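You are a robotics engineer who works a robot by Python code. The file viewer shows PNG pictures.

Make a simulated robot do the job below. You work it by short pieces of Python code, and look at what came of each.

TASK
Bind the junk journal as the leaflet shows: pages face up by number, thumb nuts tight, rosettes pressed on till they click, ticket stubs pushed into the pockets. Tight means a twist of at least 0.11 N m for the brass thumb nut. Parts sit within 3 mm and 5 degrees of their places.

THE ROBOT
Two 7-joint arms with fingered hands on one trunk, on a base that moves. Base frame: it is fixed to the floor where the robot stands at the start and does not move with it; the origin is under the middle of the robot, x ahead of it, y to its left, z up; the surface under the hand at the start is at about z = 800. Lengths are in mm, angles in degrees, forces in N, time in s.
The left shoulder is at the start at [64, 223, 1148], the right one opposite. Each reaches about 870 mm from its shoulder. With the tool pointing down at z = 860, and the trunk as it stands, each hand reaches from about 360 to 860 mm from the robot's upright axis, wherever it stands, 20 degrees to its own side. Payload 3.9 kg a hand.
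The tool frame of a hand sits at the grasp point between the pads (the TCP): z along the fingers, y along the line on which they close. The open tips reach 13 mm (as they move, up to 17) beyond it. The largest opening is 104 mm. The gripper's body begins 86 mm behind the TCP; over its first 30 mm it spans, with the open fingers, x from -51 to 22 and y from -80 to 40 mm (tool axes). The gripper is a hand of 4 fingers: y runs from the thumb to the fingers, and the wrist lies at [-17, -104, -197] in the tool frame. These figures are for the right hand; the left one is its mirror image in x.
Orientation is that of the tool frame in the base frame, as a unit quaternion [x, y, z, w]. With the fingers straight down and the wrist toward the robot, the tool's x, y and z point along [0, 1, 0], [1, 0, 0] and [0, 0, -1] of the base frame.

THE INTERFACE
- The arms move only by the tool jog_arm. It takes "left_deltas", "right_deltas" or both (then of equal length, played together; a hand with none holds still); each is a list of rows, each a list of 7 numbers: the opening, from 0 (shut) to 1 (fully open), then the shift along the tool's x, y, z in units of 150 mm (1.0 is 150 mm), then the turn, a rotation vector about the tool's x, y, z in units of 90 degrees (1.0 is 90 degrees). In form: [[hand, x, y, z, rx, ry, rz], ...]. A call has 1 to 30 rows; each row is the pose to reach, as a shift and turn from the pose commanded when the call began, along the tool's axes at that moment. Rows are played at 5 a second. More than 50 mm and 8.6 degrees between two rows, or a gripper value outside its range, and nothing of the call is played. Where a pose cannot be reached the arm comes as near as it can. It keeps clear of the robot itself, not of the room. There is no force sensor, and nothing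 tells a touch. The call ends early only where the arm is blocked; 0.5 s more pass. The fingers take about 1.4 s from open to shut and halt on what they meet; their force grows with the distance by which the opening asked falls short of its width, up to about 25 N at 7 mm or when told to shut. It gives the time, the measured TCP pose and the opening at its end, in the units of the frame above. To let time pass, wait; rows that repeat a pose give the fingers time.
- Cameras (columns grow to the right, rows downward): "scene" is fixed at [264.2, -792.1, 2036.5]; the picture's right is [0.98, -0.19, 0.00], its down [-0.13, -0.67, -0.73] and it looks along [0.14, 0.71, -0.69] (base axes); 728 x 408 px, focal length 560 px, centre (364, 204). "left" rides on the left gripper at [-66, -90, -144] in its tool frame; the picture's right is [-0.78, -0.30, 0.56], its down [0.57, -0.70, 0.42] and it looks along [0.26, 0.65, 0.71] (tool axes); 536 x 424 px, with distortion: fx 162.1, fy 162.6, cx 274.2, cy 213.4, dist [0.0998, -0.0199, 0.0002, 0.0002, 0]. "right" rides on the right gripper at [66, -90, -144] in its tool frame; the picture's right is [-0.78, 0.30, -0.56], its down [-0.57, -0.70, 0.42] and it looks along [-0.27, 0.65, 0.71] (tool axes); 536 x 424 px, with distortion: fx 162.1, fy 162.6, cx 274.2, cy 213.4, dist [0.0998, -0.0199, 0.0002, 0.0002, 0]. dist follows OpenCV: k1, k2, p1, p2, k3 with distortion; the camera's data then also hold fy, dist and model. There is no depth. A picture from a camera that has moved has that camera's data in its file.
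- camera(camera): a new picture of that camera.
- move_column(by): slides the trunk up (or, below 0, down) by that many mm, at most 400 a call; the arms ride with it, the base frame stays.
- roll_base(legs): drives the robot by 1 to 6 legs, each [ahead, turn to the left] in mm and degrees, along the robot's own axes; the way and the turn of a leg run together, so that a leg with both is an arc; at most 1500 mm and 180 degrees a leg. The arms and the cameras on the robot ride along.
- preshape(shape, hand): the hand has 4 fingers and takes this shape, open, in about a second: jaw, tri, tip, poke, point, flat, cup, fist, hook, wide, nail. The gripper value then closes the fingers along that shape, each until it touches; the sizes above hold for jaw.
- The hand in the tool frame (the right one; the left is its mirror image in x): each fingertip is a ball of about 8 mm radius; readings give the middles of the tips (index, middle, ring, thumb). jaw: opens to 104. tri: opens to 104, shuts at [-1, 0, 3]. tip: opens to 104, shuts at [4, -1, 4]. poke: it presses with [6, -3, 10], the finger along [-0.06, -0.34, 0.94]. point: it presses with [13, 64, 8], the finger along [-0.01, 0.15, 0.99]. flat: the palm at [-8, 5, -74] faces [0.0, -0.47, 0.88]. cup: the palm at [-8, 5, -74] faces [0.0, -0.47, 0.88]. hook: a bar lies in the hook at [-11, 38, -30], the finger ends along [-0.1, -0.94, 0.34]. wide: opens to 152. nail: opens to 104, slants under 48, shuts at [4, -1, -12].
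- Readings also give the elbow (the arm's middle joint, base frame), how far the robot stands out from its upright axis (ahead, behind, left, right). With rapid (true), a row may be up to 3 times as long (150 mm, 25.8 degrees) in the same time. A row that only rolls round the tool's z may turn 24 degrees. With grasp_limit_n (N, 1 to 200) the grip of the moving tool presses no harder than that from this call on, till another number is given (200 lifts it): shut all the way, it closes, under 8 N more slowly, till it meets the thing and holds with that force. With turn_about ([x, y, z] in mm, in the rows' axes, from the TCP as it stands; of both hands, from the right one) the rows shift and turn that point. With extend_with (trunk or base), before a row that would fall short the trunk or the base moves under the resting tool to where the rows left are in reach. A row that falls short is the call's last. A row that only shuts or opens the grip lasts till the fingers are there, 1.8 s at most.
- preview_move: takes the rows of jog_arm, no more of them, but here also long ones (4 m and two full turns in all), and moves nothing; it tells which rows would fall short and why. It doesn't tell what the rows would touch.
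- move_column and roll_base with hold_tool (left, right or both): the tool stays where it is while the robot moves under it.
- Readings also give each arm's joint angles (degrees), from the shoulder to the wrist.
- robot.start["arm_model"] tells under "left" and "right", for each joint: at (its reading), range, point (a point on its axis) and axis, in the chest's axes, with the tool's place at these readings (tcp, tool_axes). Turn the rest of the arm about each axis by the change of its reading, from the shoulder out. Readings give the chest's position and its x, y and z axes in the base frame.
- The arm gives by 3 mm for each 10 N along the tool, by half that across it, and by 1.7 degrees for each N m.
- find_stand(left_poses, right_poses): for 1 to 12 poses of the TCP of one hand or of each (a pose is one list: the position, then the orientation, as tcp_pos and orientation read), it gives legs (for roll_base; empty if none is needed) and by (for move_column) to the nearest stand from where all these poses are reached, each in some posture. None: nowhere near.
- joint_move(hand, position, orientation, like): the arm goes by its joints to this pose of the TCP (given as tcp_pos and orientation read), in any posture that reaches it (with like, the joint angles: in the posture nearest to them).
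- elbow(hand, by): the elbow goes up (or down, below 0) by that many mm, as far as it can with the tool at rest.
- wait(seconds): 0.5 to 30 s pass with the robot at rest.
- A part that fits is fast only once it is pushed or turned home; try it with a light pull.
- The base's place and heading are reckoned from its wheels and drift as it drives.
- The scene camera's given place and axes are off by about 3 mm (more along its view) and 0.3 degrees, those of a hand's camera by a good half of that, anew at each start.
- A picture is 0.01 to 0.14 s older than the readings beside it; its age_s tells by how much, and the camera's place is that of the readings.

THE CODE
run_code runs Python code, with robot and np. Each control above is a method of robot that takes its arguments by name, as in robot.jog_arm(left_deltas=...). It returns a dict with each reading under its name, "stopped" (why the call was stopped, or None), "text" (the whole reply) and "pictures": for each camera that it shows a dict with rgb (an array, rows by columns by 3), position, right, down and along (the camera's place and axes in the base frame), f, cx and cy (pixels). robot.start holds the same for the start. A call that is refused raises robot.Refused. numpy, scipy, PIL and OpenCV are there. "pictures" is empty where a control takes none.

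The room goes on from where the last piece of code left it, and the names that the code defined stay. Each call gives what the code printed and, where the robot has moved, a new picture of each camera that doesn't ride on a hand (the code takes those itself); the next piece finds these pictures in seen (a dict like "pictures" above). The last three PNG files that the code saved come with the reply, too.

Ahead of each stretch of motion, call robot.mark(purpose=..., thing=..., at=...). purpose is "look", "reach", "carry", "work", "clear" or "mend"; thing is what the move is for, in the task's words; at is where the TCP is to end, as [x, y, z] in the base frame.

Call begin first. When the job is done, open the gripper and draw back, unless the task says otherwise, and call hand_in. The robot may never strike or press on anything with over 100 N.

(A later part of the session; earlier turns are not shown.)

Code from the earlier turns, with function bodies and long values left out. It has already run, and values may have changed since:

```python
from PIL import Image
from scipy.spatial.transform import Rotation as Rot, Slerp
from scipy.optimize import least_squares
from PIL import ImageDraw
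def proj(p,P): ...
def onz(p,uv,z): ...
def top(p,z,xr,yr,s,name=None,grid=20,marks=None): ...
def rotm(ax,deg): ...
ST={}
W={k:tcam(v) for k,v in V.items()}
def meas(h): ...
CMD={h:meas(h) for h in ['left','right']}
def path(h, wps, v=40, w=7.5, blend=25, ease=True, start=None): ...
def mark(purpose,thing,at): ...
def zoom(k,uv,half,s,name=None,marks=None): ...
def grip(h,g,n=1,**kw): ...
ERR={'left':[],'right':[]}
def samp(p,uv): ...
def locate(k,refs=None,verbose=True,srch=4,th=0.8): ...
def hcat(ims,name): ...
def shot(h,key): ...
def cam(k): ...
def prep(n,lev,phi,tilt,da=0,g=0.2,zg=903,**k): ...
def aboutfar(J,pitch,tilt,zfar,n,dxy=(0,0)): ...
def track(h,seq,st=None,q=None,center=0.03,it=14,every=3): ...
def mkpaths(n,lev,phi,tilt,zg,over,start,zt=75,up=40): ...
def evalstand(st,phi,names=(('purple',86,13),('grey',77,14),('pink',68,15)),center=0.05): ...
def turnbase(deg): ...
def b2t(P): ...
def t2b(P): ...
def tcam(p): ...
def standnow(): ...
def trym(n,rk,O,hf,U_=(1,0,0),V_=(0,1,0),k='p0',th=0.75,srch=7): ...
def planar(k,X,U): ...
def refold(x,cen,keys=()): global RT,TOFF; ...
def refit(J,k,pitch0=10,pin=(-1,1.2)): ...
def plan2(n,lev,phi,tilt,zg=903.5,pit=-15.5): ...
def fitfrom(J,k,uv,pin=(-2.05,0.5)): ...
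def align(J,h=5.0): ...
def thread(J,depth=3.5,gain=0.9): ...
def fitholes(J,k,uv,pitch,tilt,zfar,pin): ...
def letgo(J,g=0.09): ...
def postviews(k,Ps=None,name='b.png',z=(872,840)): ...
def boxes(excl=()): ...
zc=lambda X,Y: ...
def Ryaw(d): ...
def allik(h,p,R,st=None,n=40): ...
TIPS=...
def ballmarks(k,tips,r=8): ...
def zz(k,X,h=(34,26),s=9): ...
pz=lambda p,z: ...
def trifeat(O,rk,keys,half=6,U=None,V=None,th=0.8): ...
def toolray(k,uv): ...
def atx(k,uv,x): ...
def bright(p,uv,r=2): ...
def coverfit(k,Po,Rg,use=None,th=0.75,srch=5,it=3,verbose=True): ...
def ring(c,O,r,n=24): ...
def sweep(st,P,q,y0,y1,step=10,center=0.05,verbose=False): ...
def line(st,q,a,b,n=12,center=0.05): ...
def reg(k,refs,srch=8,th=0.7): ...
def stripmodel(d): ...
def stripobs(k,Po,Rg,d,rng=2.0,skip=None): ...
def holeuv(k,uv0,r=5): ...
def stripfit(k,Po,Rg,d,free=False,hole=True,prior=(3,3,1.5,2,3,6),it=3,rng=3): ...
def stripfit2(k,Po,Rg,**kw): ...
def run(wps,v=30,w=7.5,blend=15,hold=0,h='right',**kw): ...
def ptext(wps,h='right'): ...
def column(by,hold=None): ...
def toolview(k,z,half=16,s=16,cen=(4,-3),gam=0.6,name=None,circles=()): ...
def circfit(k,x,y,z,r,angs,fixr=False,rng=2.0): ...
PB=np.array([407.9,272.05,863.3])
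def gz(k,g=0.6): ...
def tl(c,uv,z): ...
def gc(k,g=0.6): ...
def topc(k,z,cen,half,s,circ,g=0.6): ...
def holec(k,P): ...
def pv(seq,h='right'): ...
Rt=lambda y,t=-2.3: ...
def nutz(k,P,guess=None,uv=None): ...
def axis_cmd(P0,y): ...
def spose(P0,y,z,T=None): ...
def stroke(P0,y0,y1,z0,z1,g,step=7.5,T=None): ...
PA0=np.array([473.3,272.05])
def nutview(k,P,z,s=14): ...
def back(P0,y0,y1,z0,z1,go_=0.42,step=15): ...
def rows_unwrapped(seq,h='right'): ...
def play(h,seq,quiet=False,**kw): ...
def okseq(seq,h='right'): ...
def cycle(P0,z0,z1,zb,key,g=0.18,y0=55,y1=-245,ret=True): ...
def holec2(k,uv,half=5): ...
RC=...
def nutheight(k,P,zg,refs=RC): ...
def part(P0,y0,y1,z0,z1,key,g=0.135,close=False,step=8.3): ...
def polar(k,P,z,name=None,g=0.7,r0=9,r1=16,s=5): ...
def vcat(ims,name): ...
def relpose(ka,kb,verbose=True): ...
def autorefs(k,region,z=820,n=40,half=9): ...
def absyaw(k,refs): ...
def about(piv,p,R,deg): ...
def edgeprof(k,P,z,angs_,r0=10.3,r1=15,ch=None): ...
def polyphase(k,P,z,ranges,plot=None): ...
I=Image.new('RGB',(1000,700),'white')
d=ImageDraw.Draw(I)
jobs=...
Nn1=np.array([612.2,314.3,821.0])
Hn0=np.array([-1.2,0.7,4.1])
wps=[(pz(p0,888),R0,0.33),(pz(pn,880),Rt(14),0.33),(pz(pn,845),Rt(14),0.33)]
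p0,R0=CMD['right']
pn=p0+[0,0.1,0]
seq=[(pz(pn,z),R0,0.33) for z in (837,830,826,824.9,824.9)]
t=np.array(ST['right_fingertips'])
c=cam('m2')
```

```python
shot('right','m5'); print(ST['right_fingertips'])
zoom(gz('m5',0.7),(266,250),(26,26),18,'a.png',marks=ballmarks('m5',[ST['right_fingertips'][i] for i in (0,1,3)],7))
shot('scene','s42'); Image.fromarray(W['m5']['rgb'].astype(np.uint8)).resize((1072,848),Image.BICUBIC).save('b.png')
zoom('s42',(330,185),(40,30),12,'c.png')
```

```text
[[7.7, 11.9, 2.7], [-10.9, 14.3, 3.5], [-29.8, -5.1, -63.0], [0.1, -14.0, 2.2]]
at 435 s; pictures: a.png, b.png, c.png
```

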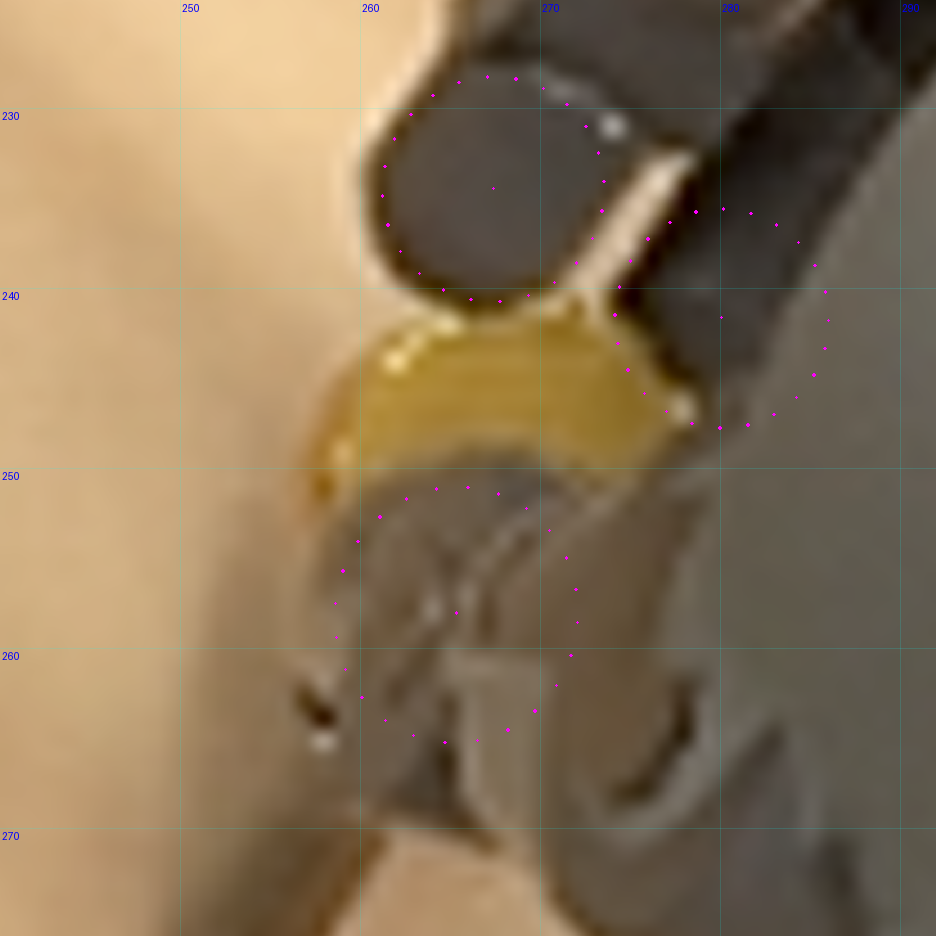

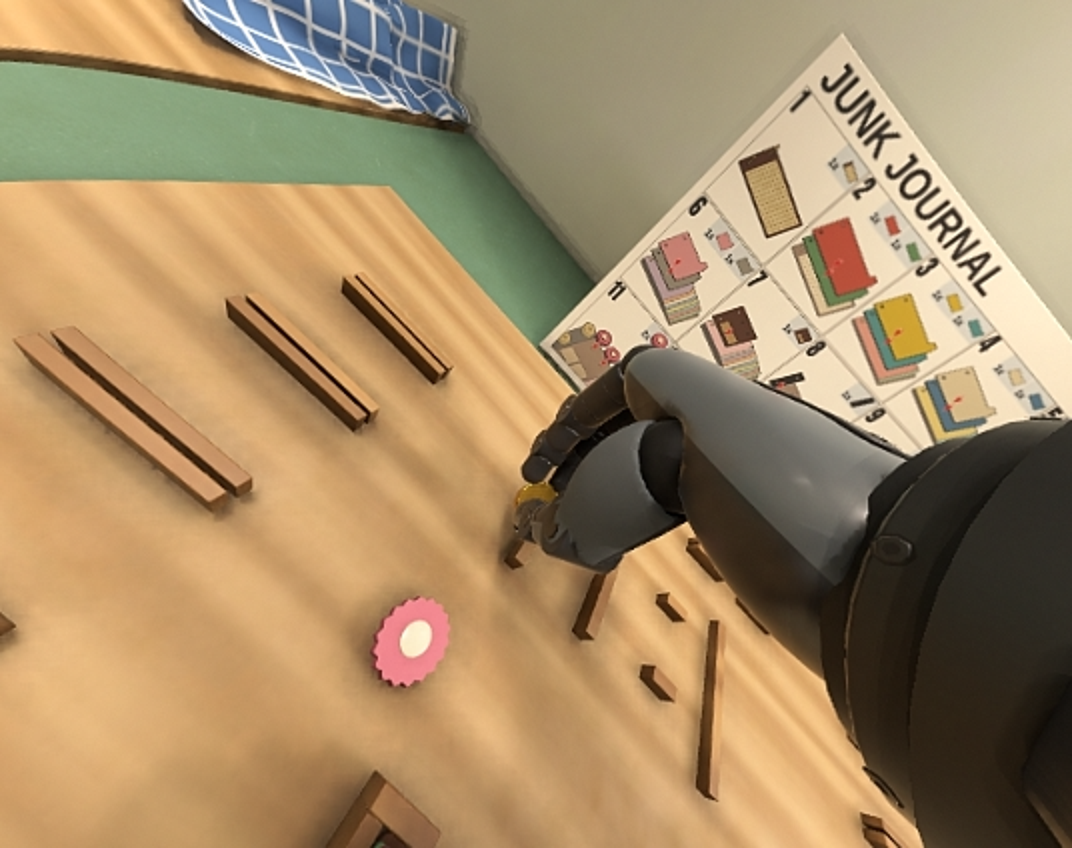

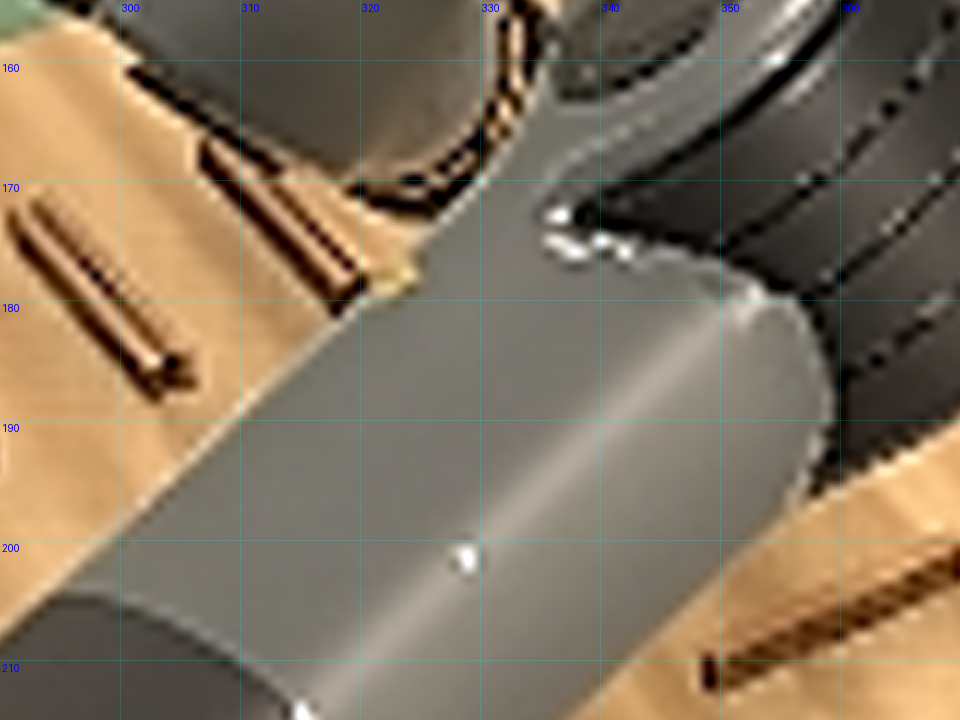

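```python
R1=Ryaw(14)@rotm([1,0,0],15)
Cn=np.array([-1,-4.5,7.0]); tgt=np.array([610,326,0.])
p1=pz(tgt-R1@Cn,830.0)
mark('mend','second thumb nut',p1)
p0,R0=CMD['right']
run([(pz(p1,840),R1,0.14),(p1,R1,0.14)],v=9,w=4,blend=6,hold=1)
shot('right','m6'); print(ST['right_fingertips'])
grip('right',0.34)
shot('right','m7')
hcat([zoom(gz(k,0.7),(268,249),(22,22),12) for k in ('m6','m7')],'b.png')
topc('m7',823.3,tgt[:2],24,16,[(tgt[0],tgt[1],12.7)],0.8).save('a.png')
```

```text
right tcp [615.65 328.74 832.6 ] meas-cmd [-0.08  0.28  2.6 ] rot [ 0.04  0.28 -0.17] gap 13.4 q [ 104.   35. -104.   76.  -85.   59. -117.] chest z 1069.4 t 436.5
[[8.8, 15.4, 4.3], [-10.2, 15.2, 3.8], [-30.7, -6.7, -53.6], [-0.4, -15.9, 3.2]]
right tcp [615.84 328.67 832.8 ] meas-cmd [0.11 0.21 2.8 ] rot [ 0.03  0.12 -0.16] gap 34.4 q [ 104.   35. -104.   76.  -85.   59. -117.] chest z 1069.4 t 437.5
[[9.0, 26.7, 4.2], [-10.7, 24.6, 3.9], [-30.7, -6.7, -53.6], [0.0, -27.3, 3.0]]
at 438 s; pictures: scene, b.png, a.png
```

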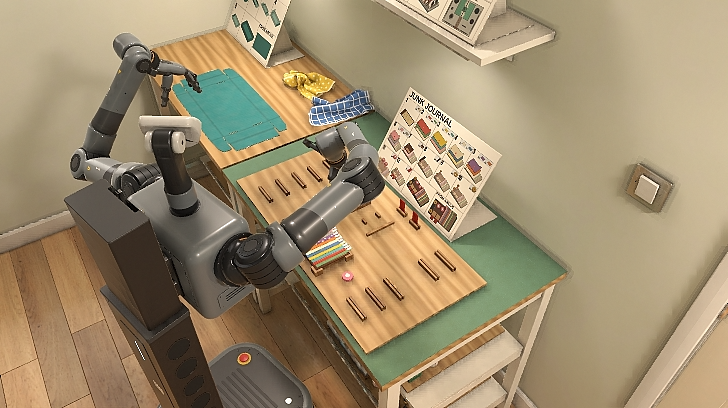

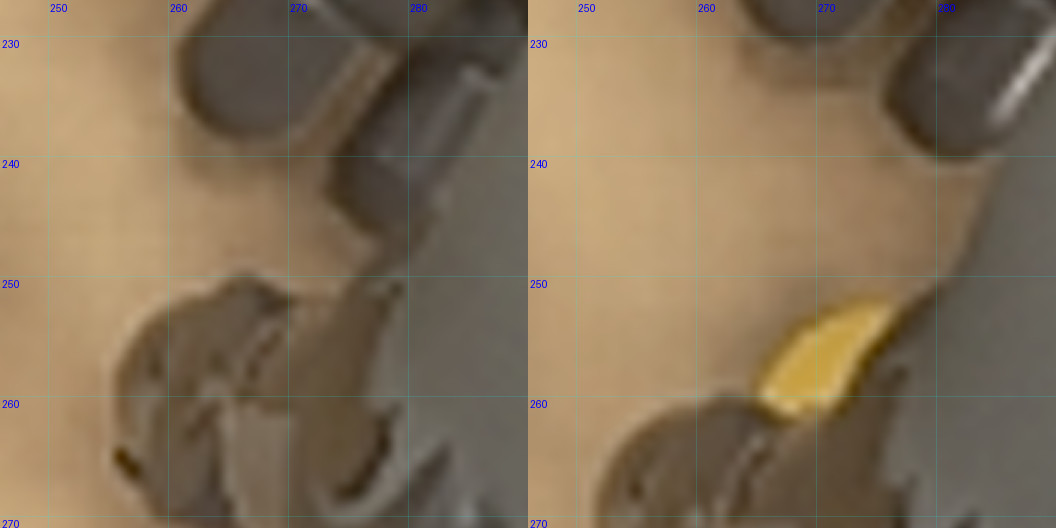

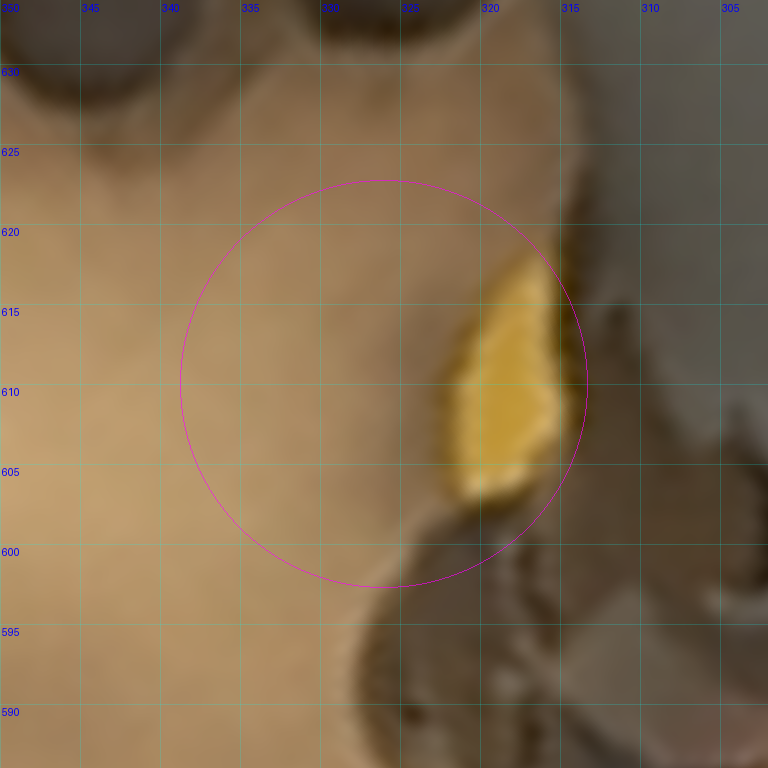

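```python
p0,R0=CMD['right']
p1=np.array([609,313,856.])
mark('mend','second thumb nut',p1)
run([(pz(p0,846),R0,0.36),(p1,Rt(14),0.40)],v=14,w=5,blend=6,hold=1)
shot('right','m8'); c=cam('m8')
zoom(gz('m8',0.8),(260,255),(26,26),18,'b.png')
topc('m8',820,(608,311),30,15,[],0.8).save('a.png')
```

```text
right tcp [607.74 312.86 857.3 ] meas-cmd [-1.26 -0.14  1.3 ] rot [0.02 0.16 0.21] gap 39.7 q [ 114.   40. -108.   95. -106.   55.  -92.] chest z 1069.4 t 439.2
at 439 s; pictures: scene, b.png, a.png
```

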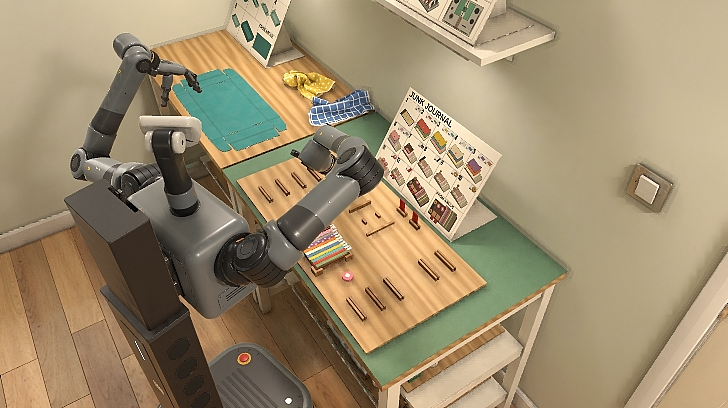

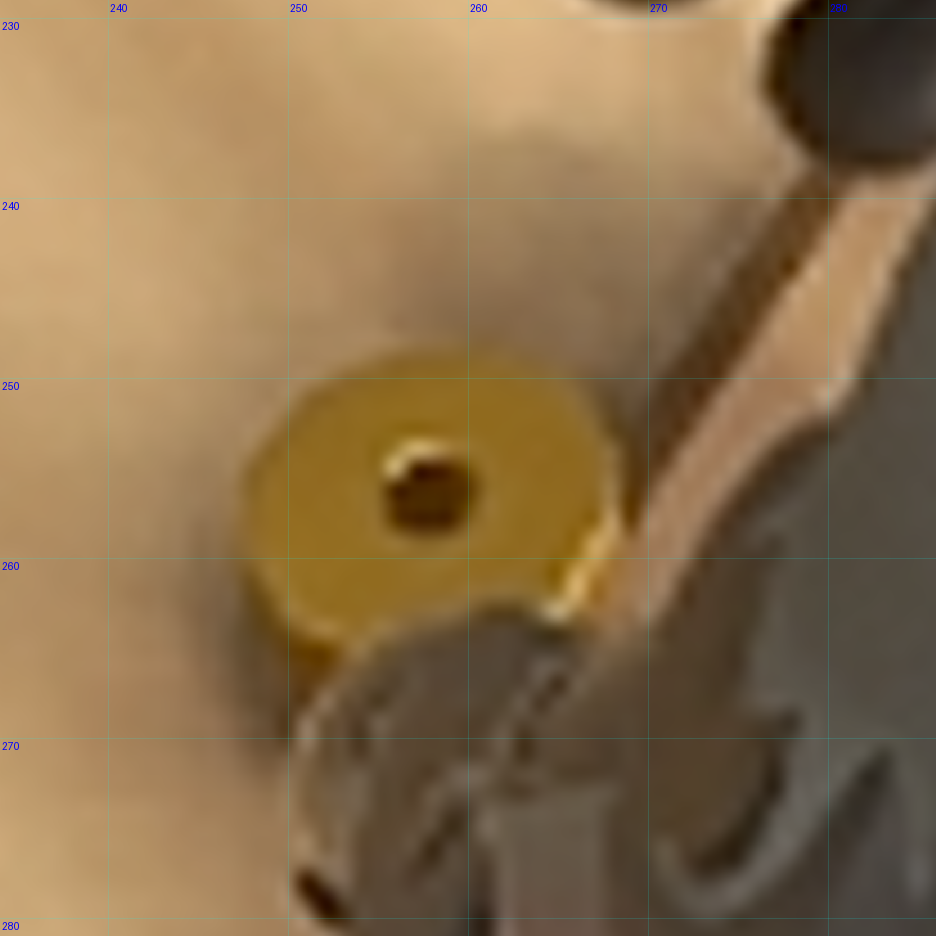

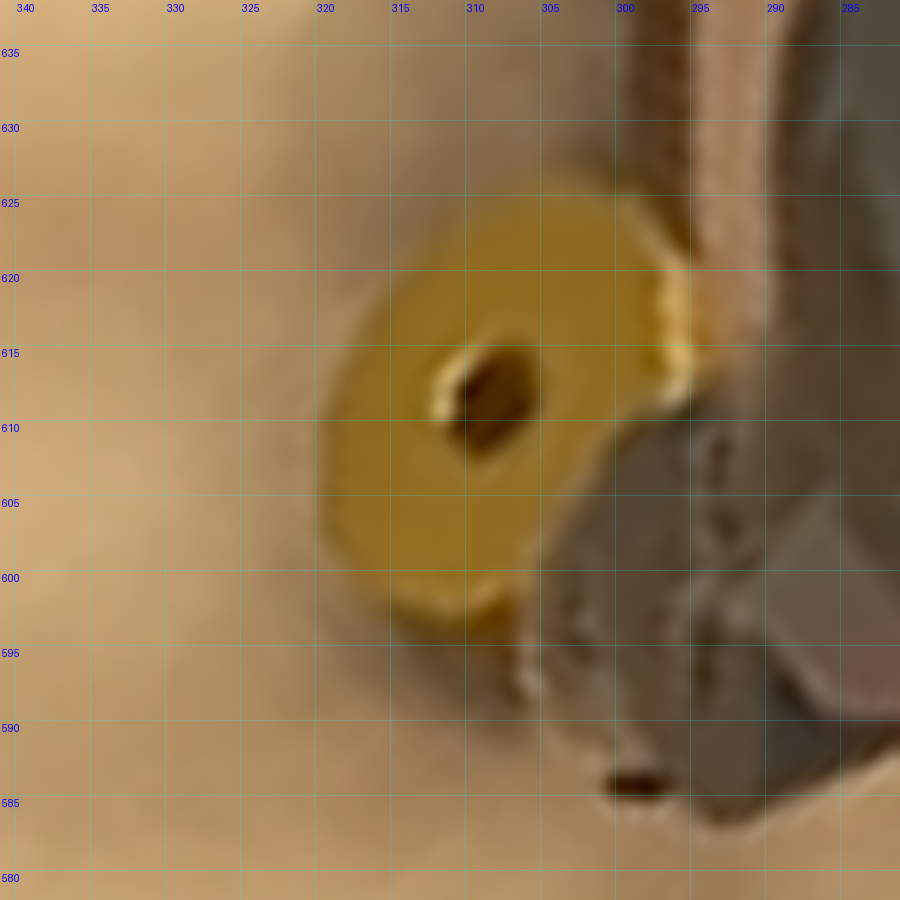

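```python
c=cam('m8')
pts=np.array([(247.6,257),(248.3,254.6),(250.3,251.8),(254,249.3),(258,248.2),(262,248.4),(265.8,250.8),(268,254.5),(268.2,258),(265.3,263.2),(252.5,264.5),(249.5,263),(247.8,260)])
def nutmodel(x):
    Rn_=Rot.from_rotvec(np.radians([x[3],x[4],0])).as_matrix(); th=np.linspace(0,2*np.pi,360)
    return x[:3]+12.5*np.c_[np.cos(th),np.sin(th),0*th]@Rn_.T,Rn_
def f(x):
    P,Rn_=nutmodel(x); U=proj(c,P)
    return np.r_[[np.linalg.norm(U-p,axis=1).min() for p in pts],(proj(c,x[:3])-[257.9,256.4])*0.7,(x[2]-824)/2.5]
for x0 in ([608,310,824,-35,0],[608,310,824,20,-50]):
    s_=least_squares(f,np.array(x0,float)); P,Rn_=nutmodel(s_.x); print(s_.x,'cost',s_.cost.round(2),'normal',Rn_[:,2],'z range',P[:,2].min().round(1),P[:,2].max().round(1),'high pt',P[P[:,2].argmax()],'low',P[P[:,2].argmin()])
s_=least_squares(f,np.array([608,310,824,-35,0.])); P,Rn_=nutmodel(s_.x); xn=s_.x
zoom(gz('m8',0.8),(260,255),(22,22),20,'b.png',marks=list(proj(c,P[::6]))+list(proj(c,P[::9]-6.3*Rn_[:,2]))+list(proj(c,np.c_[np.arange(591,660,2.),np.full(35,297.7),np.full(35,824)])))
print(c['tcp'],ST['right_fingertips'])
top(gc('m1',0.8),824,(580,680),(220,310),8,'a.png',10)
```

```text
[608.55 309.12 824.31 -36.87  -4.21] cost 0.27 normal [-0.07  0.6   0.8 ] z range 816.8 831.8 high pt [609.74 299.22 831.85] low [607.47 319.03 816.77]
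[608.06 308.61 824.26  16.48 -52.71] cost 0.42 normal [-0.78 -0.25  0.57] z range 814.0 834.5 high pt [614.89 310.67 834.52] low [601.27 306.44 813.99]
[608.14 312.85 857.36] [[9.5, 28.3, 4.0], [-11.4, 27.5, 3.9], [-30.7, -6.7, -53.6], [0.6, -28.9, 3.0]]
at 439 s; pictures: b.png, a.png
```

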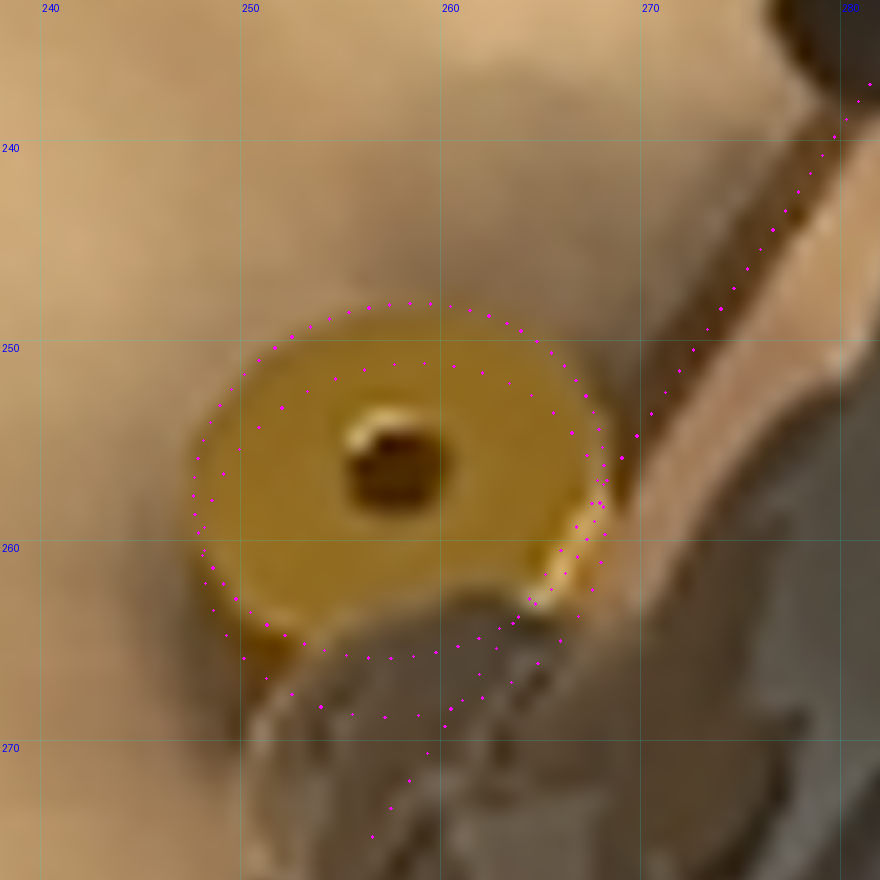

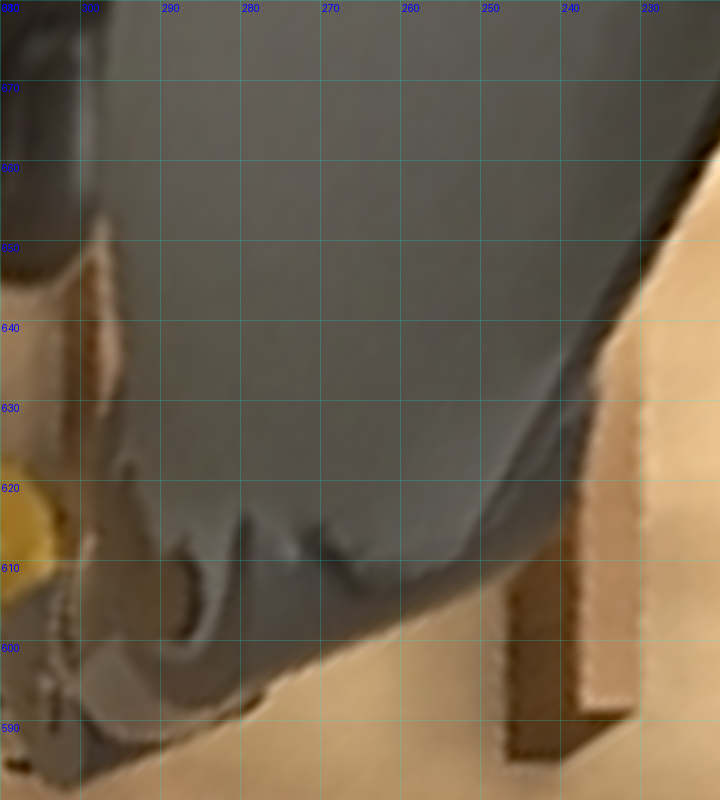

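```python
Rp=Rt(14,-10); th_t=np.array([0.5,-28.6,3.0]); offc=np.array([-0.4,0.5,1.0])
tp=lambda b,z,a=609.3: np.array([a,b,z])-Rp@th_t-offc
print(tp(288,834),[ (tp(304,829.5)+offc+Rp@np.array(t)).round(1) for t in ST['right_fingertips']])
mark('mend','second thumb nut',tp(304,830))
run([(tp(286.5,848),Rp,0.40),(tp(287.5,834.5),Rp,0.40)],v=12,w=5,blend=5)
shot('right','m9')
play('right',[(tp(b,z),Rp,0.40) for b,z in ((290,834),(293,833.6),(296,833.2),(299,832.7),(301.5,831.8),(303.5,830.6),(304.5,829.8))])
shot('right','m10')
hcat([zoom(gz(k,0.8),(250,268),(26,26),10) for k in ('m9','m10')],'b.png')
topc('m10',823.3,(609,316),30,14,[],0.8).save('a.png')
```

```text
[636.64 293.7  840.92] [array([661.7, 326.3, 838.4]), array([665.9, 305.9, 838.4]), array([628.2, 276.6, 889. ]), array([609. , 304. , 829.4])]
right tcp [637.16 294.2  846.  ] meas-cmd [0.51 1.   4.58] rot [0.14 0.4  0.28] gap 39.7 q [ 114.   41. -112.   99. -119.   52.  -82.] chest z 1070.1 t 440.5
right tcp [636.55 310.12 841.3 ] meas-cmd [-0.09 -0.08  4.58] rot [-0.02  0.41  0.27] gap 40.5 q [ 113.   38. -111.   96. -117.   53.  -82.] chest z 1070.7 t 442.3
at 442 s; pictures: scene, b.png, a.png
```

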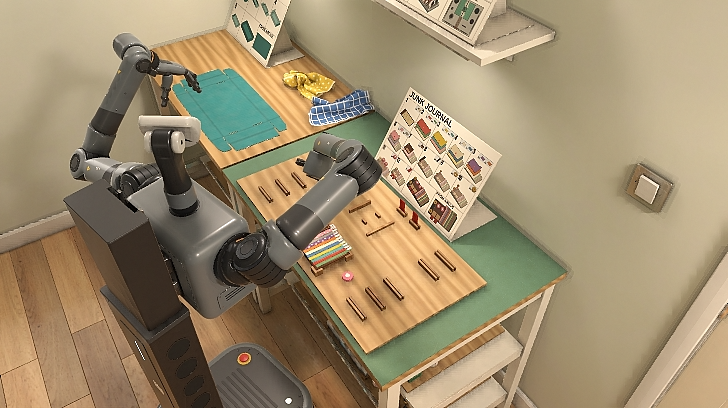

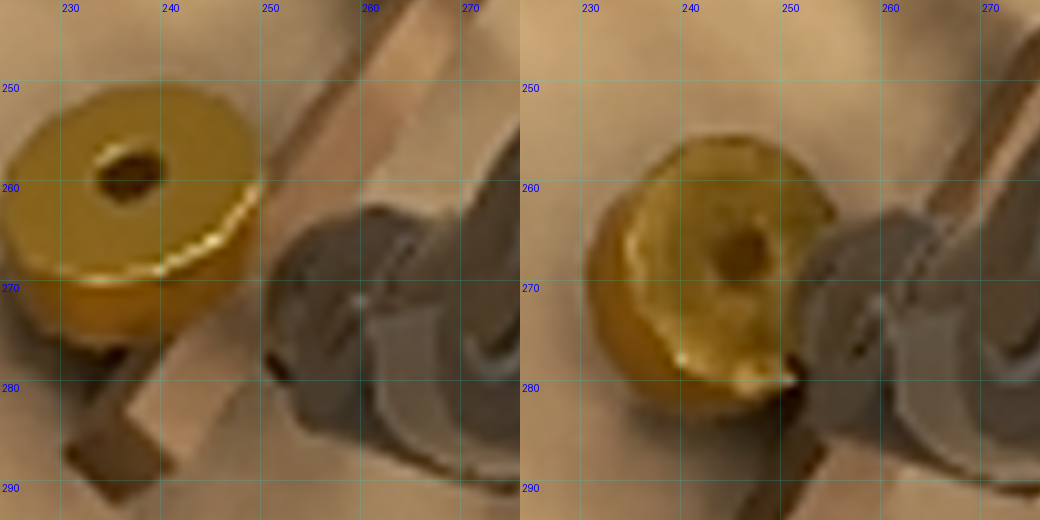

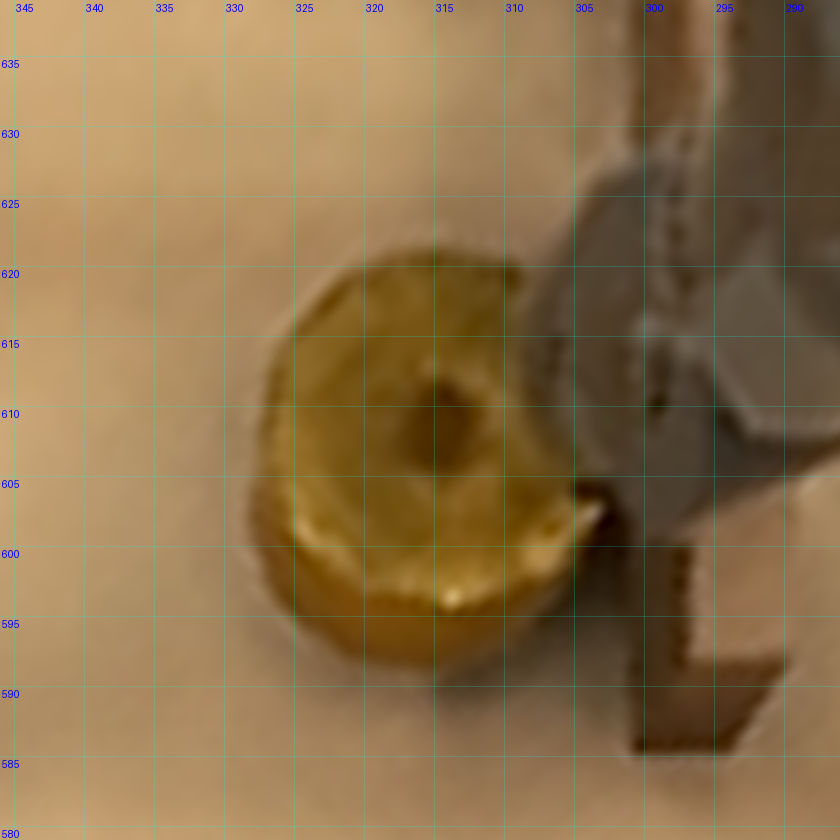

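```python
RM=autorefs('m1',lambda X:400<X[0]<760 and 60<X[1]<570 and np.hypot(X[0]-610,X[1]-314)>35 and not(X[0]<520 and X[1]<310),z=820,half=11)
print(len(RM))
for k in ('m2','m4','m7','m8','m9','m10'): absyaw(k,RM); print('     fused-cmd',(cam(k)['tcp']-W[k]['cmd'][0]).round(2))
print(np.round(ERR['right'][-8:],1))
```

```text
39
m2 32 pos err [-0.08  1.07  0.97] rot err [-0.02  0.24  0.02] res 0.09
     fused-cmd [-0.04 -0.11  1.22]
m4 34 pos err [-0.74  1.03  1.15] rot err [0.17 0.13 0.07] res 0.09
     fused-cmd [-0.79  1.1   0.91]
m7 26 pos err [-0.15  1.5   1.63] rot err [ 0.28  0.08 -0.18] res 0.29
     fused-cmd [-0.51  0.24  1.42]
m8 31 pos err [-0.42  1.4   1.61] rot err [0.13 0.02 0.16] res 0.07
     fused-cmd [-0.86 -0.15  1.36]
m9 20 pos err [0.07 0.84 1.54] rot err [0.46 0.56 0.41] res 0.16
     fused-cmd [0.17 0.22 3.21]
m10 20 pos err [-0.72  0.59  4.47] rot err [-0.11  0.55  0.2 ] res 0.07
     fused-cmd [-0.92 -0.17  4.66]
[[ 0.1  0.9  1.2  0.1  0.2 -0. ]
 [ 0.2  1.   0.9  0.1  0.2 -0. ]
 [-0.6  1.1  0.8  0.1  0.2 -0. ]
 [-0.1  0.3  2.6  0.   0.3 -0.2]
 [ 0.1  0.2  2.8  0.   0.1 -0.2]
 [-1.3 -0.1  1.3  0.   0.2  0.2]
 [ 0.5  1.   4.6  0.1  0.4  0.3]
 [-0.1 -0.1  4.6 -0.   0.4  0.3]]
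at 442 s; pictures: none, as the robot has not moved
```

```python
p0,R0=CMD['right']
pn=W['m2']['cmd'][0]+np.array([-2.9,0.3,0]); Rn=Rt(14)
mark('mend','second thumb nut',pz(pn,824))
run([(pz(p0,852),R0,0.40),(pz(pn,848),Rn,0.33),(pz(pn,840),Rn,0.33)],v=14,w=5,blend=5,hold=1)
shot('right','m11'); absyaw('m11',RM); c=cam('m11')
topc('m11',823.3,(609,315.2),26,16,[(609,315.2,12.7),(609,315.2,3.2)],0.8).save('a.png'); print(c['tcp'])
```

```text
right tcp [607.71 316.22 841.9 ] meas-cmd [-0.46  1.27  1.9 ] rot [ 0.09 -0.09 -0.04] gap 33.7 q [ 113.   38. -109.   95. -108.   54.  -90.] chest z 1069.7 t 443.8
m11 32 pos err [-0.06  1.42  0.66] rot err [ 0.11 -0.01  0.01] res 0.06
[608.51 315.97 841.75]
at 444 s; pictures: scene, a.png
```

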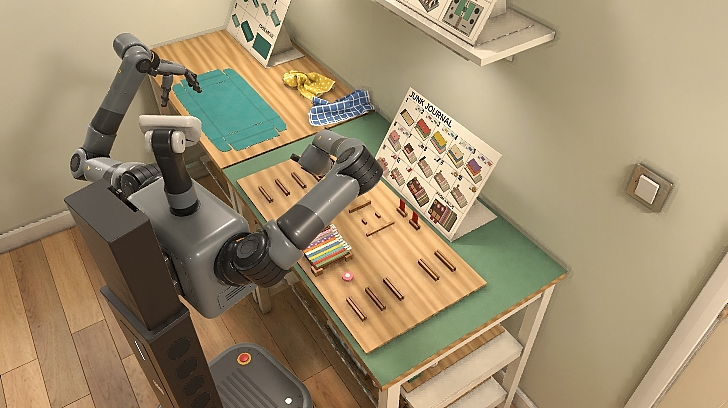

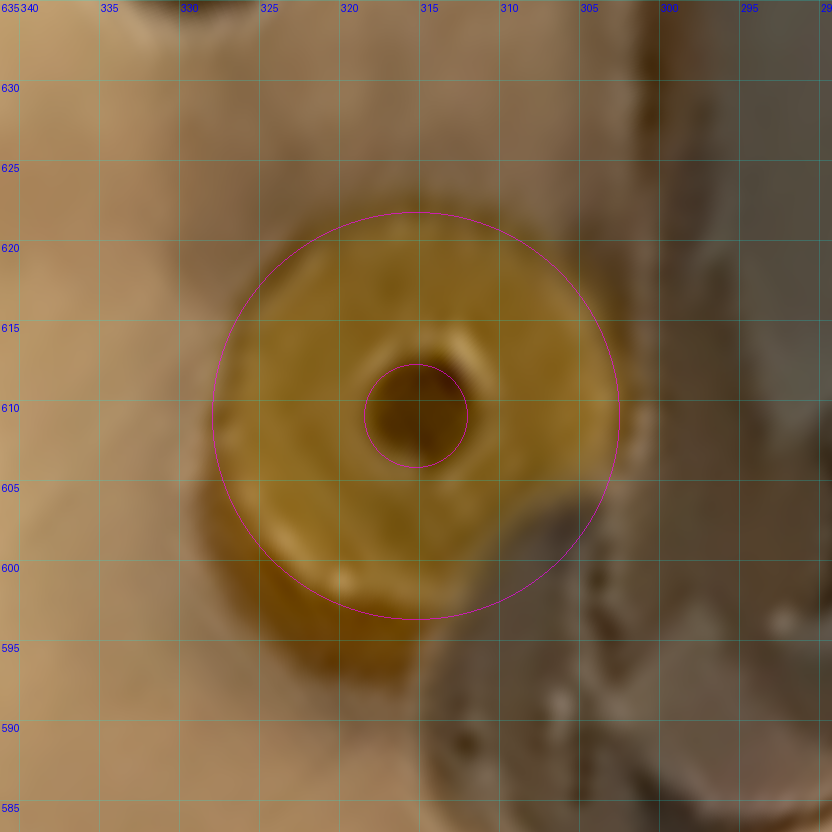

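```python
p0,R0=CMD['right']; pn=p0.copy()
play('right',[(pz(pn,z),R0,0.33) for z in (833,827,824.5,823.7,823.7)])
shot('right','m12'); absyaw('m12',RM)
grip('right',0.18)
shot('right','m13'); absyaw('m13',RM)
hcat([zoom(gz(k,0.7),(269,247),(17,17),10) for k in ('n3','m12','m13')],'b.png')
```

```text
right tcp [607.71 316.76 825.3 ] meas-cmd [-0.46  1.81  1.6 ] rot [ 0.09 -0.09 -0.04] gap 33.5 q [ 112.   37. -110.   94. -110.   53.  -88.] chest z 1069.7 t 445.0
m12 33 pos err [-0.32  1.46  0.5 ] rot err [ 0.04 -0.02  0.05] res 0.08
right tcp [607.77 316.63 825.  ] meas-cmd [-0.4   1.68  1.3 ] rot [ 0.09 -0.09 -0.04] gap 21.2 q [ 112.   37. -110.   94. -110.   53.  -88.] chest z 1069.7 t 446.3
[[8.1, 17.1, 2.8], [-10.7, 18.1, 2.6], [-30.0, -6.1, -58.8], [-0.2, -16.9, 1.8]]
m13 33 pos err [-0.28  1.36  0.21] rot err [ 0.06 -0.03  0.04] res 0.07
at 446 s; pictures: scene, b.png
```

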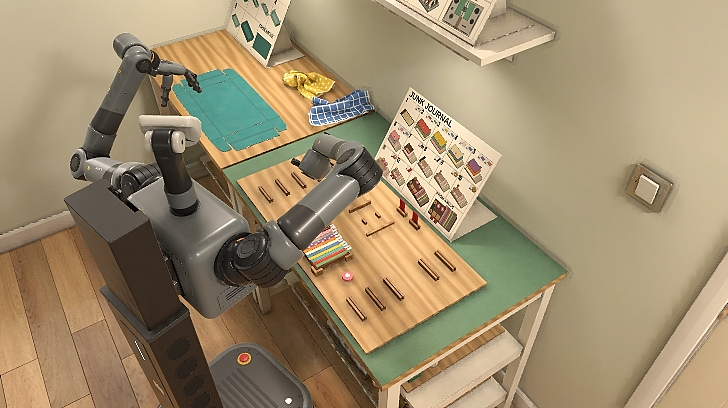

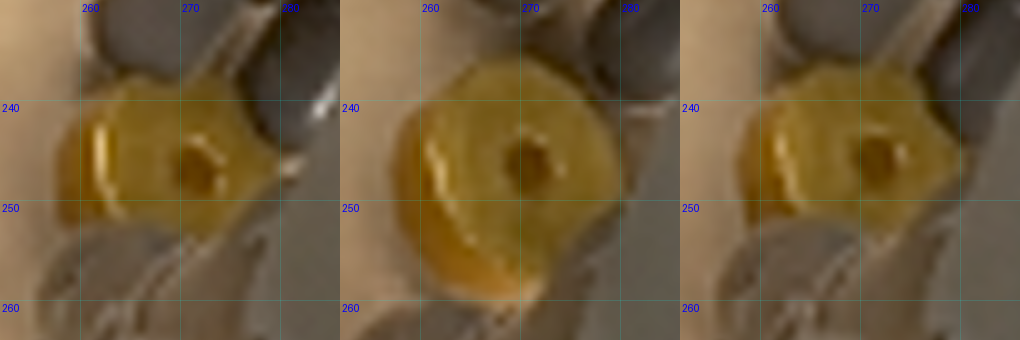

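```python
mark('carry','second thumb nut',pz(PB,872))
play('right',[(pz(pn,z),R0,0.18) for z in (827,832,837)])
shot('right','m14'); print(ST['right_fingertips'])
hcat([zoom(gz(k,0.7),(269,247),(17,17),10) for k in ('n4','m13','m14')],'b.png')
print(tl(cam('m14'),holec2('m14',np.array([271.5,246.])),1.0))
```

```text
right tcp [607.95 316.56 836.9 ] meas-cmd [-0.22  1.6  -0.1 ] rot [ 0.09 -0.09 -0.04] gap 20.8 q [ 112.   38. -109.   95. -108.   54.  -89.] chest z 1069.7 t 447.4
[[8.1, 17.1, 2.8], [-11.5, 17.8, 4.7], [-30.4, -5.1, -61.0], [-0.2, -16.9, 1.8]]
[-1.    0.26  1.  ]
at 447 s; pictures: scene, b.png
```

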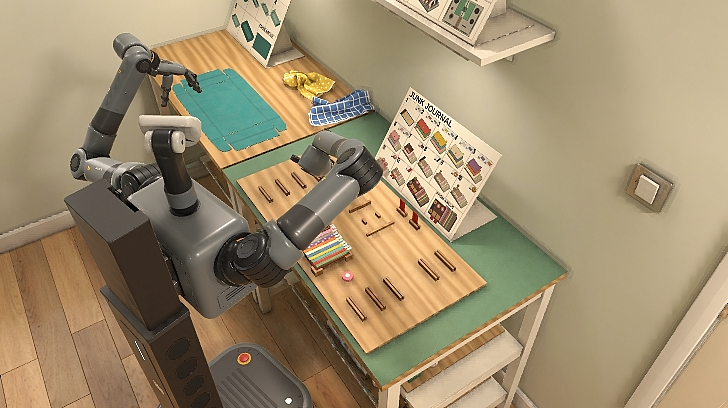

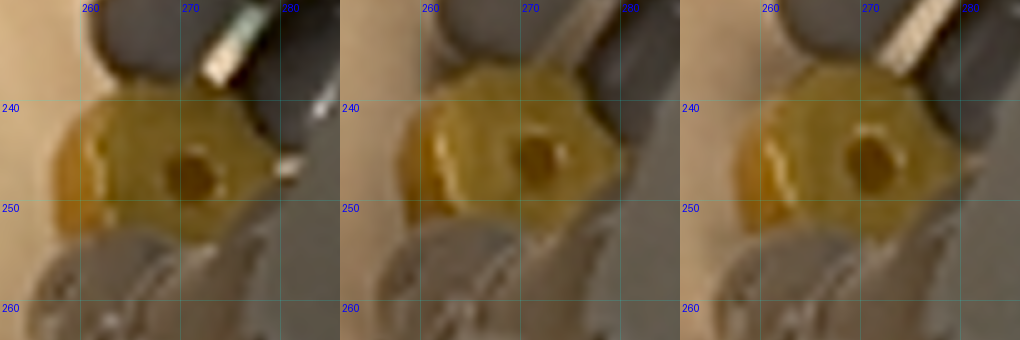

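```python
PB0=PA0-np.array([66.0,0])
Tm=np.array([-1.2,0.5,1.4])
pt,Rr=spose(PB0,55,892,Tm)
p0,R0=CMD['right']
wps=[(pz(p0,892)+[-15,0,0],Rt(16),0.18),(np.array([430,278,898.]),Rt(52),0.18),(pt,Rr,0.18)]
seq=path('right',wps,30,7.5,18)
assert okseq(seq+stroke(PB0,55,-245,872,868,0.18,15,Tm))
play('right',seq+[seq[-1]])
shot('right','m15'); print(ST['right_fingertips']); c=cam('m15'); print(c['tcp'])
Image.fromarray(W['m15']['rgb'].astype(np.uint8)).resize((1072,848),Image.BICUBIC).save('a.png')
zoom(gz('m15'),(260,253),(26,22),18,'b.png',marks=ring(c,[405.6,272.7,864.5],2.1,12)+ring(c,[406.2,272.6,852.3],11.1))
print(tl(c,holec2('m15',np.array([271.2,246.])),1.4))
```

```text
right tcp [404.54 273.84 893.7 ] meas-cmd [-0.59  1.09  1.7 ] rot [ 0.08  0.38 -0.15] gap 17.7 q [ 123.   59. -104.  134. -108.   41. -107.] chest z 1068.3 t 450.0
[[7.8, 18.3, 3.4], [-11.5, 17.8, 4.7], [-30.3, -6.6, -55.6], [-0.9, -18.8, 2.9]]
[404.85 273.4  892.59]
[-0.43 -1.04  1.4 ]
at 450 s; pictures: scene, a.png, b.png
```

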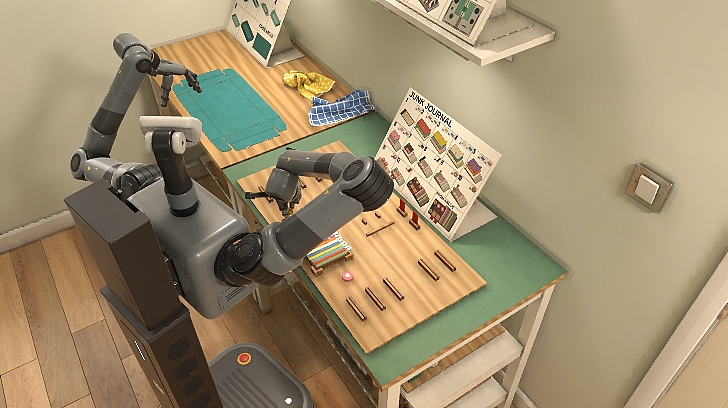

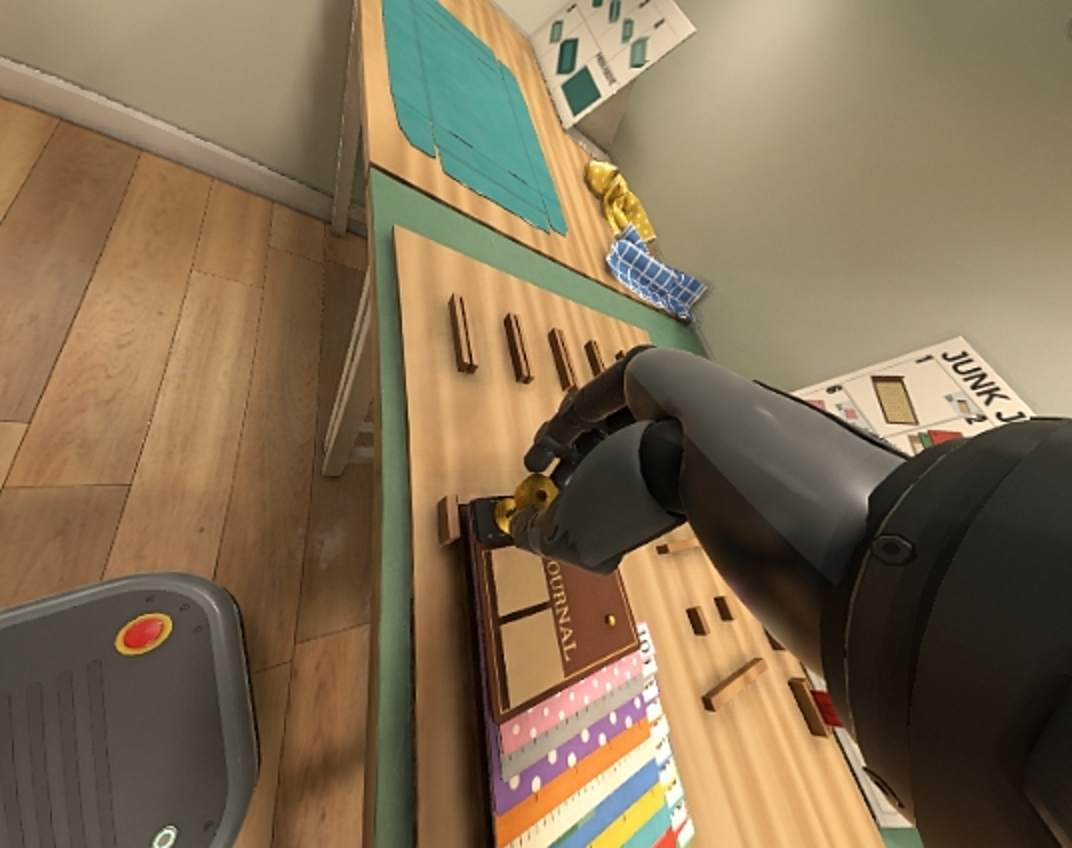

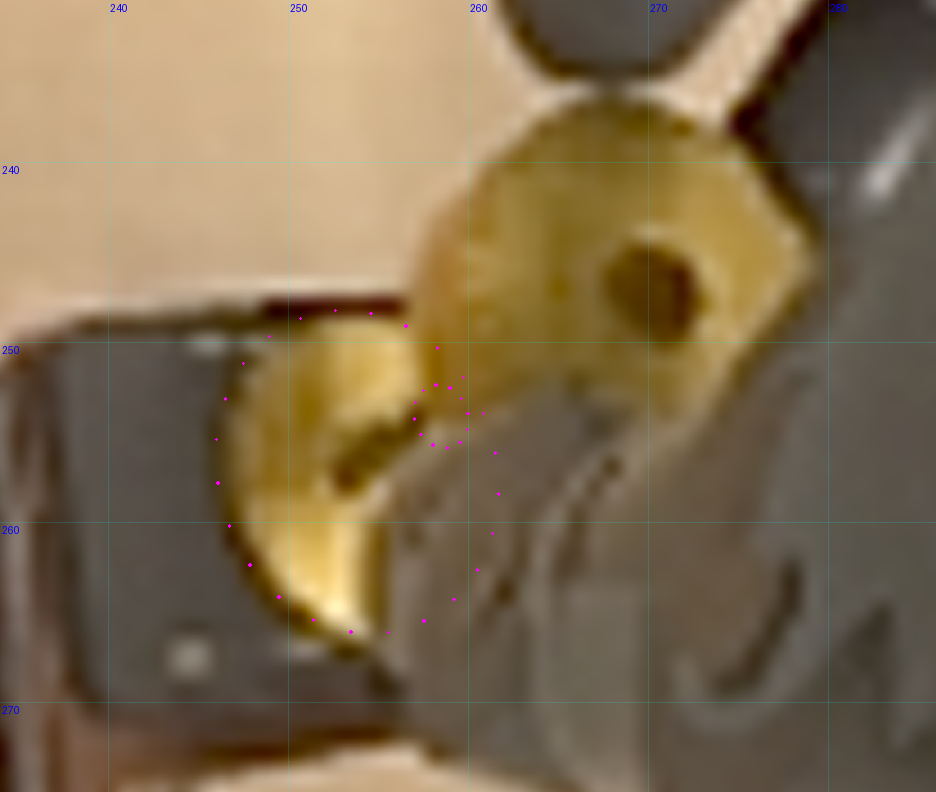

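```python
c=locate('m15',[r for r in RC if r[0] not in ('wB','J')],th=0.75); print(c['tcp'],c['tcp']-CMD['right'][0])
h=holec2('m15',np.array([270.2,247.3]))
for z in (1.4,2.2,3.0): print(z,tl(c,h,z),c['tcp']+c['R']@tl(c,h,z))
hcat([topc('m15',852.3,(406.2,272.6),16,16,[(406.2,272.6,11.1),(405.7,272.7,3)],0.8),topc('n21',852.3,(406.2,272.6),16,16,[(406.2,272.6,11.1),(405.7,272.7,3)],0.8)],'a.png')
hcat([toolview(k,2.0,18,10,cen=(0,0),gam=0.7,circles=[(-1,0,12.6),(-1,0,3.2)]) for k in ('m14','m15','n5')],'b.png')
```

```text
locate [-0.13  0.5  -0.05 -0.   -0.01  0.13] {'U': (-0.18, 0.13), 'L': (-0.06, 0.09), 'stud': (-0.01, -0.03), 'pk': (0.56, -0.01), 'pk2': (0.82, -0.22), 'c1': (-0.68, 0.07), 'c2': (0.19, -0.29)}
[404.65 274.13 892.55] [-0.48  1.37  0.55]
1.4 [-0.44 -1.04  1.4 ] [404.43 273.08 891.11]
2.2 [-0.8  -0.55  2.2 ] [405.02 273.3  890.33]
3.0 [-1.16 -0.07  3.  ] [405.61 273.51 889.54]
at 450 s; pictures: a.png, b.png
```

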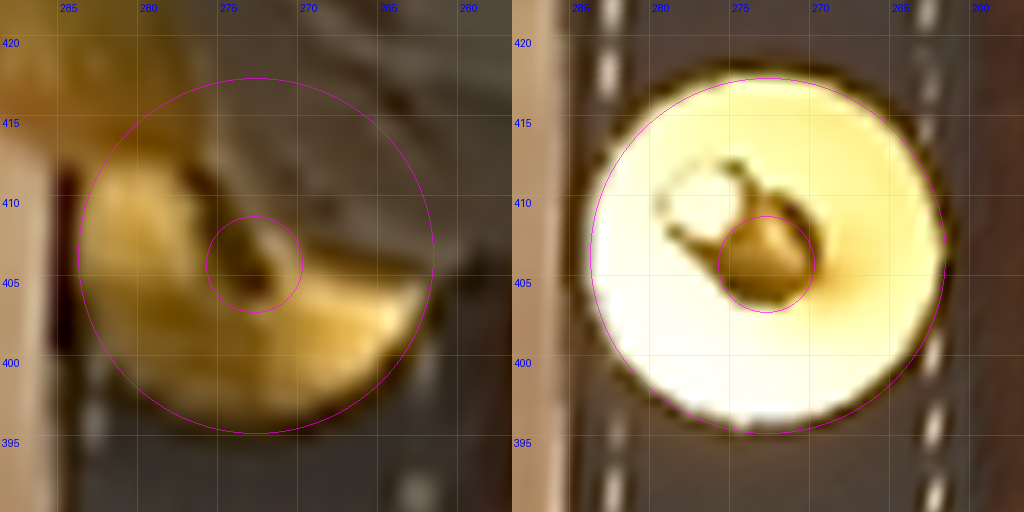

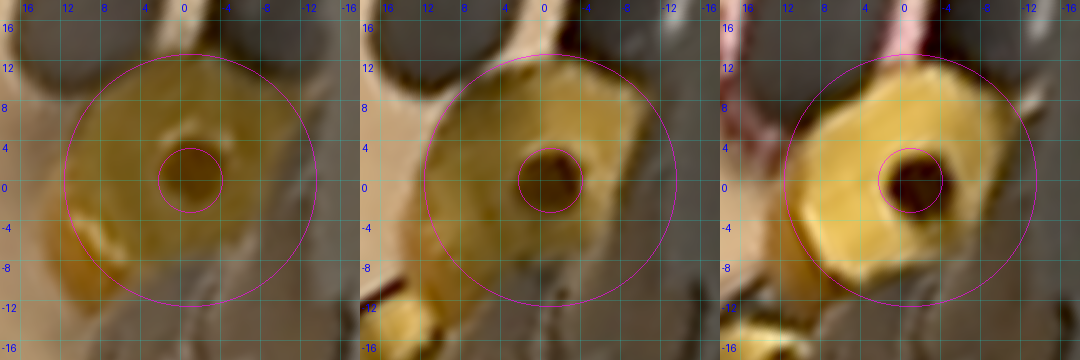

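```python
p0,R0=CMD['right']
pt=p0+[0.4,-0.6,0]
play('right',[(pz(pt,z),R0,0.18) for z in (886,880.5,878,876.3,874.6,873,871.6,871.2)])
shot('right','m16'); print(ST['right_fingertips'])
RC2=[r for r in RC if r[0] not in ('wB','J','c1')]
c=locate('m16',RC2,th=0.75); print(c['tcp'],c['tcp']-CMD['right'][0])
nutz('m16',[405.9,272.7],uv=holec2('m16',np.array([270.5,247.5])))
hcat([zoom(gz(k),(266,249),(17,18),10) for k in ('m15','m16','n7')],'a.png')
topc('m16',870.4,(405.9,272.7),18,20,[(405.9,272.7,12.6),(405.9,272.7,3.2)],0.8).save('b.png')
```

```text
right tcp [405.36 274.26 872.5 ] meas-cmd [-0.17  2.11  1.3 ] rot [ 0.08  0.38 -0.15] gap 18.6 q [ 120.   57. -104.  134. -113.   42. -103.] chest z 1068.3 t 452.1
[[7.8, 18.3, 3.4], [-10.8, 17.9, 5.4], [-30.1, -7.1, -54.8], [-0.3, -18.0, 3.2]]
locate [-0.23 -0.41 -0.25 -0.01  0.01  0.1 ] {'U': (-0.11, 0.15), 'L': (-0.07, 0.17), 'stud': (-0.09, -0.08), 'pk': (0.71, -0.05), 'pk2': (0.8, 0.01), 'c2': (0.2, -0.32)}
[404.76 273.92 872.01] [-0.77  1.76  0.81]
m16 hole [271.01 248.11] on axis at [406.04 272.31 869.99] miss [ 0.14 -0.39] tool [-1.98 -0.66  1.98]
at 452 s; pictures: scene, a.png, b.png
```

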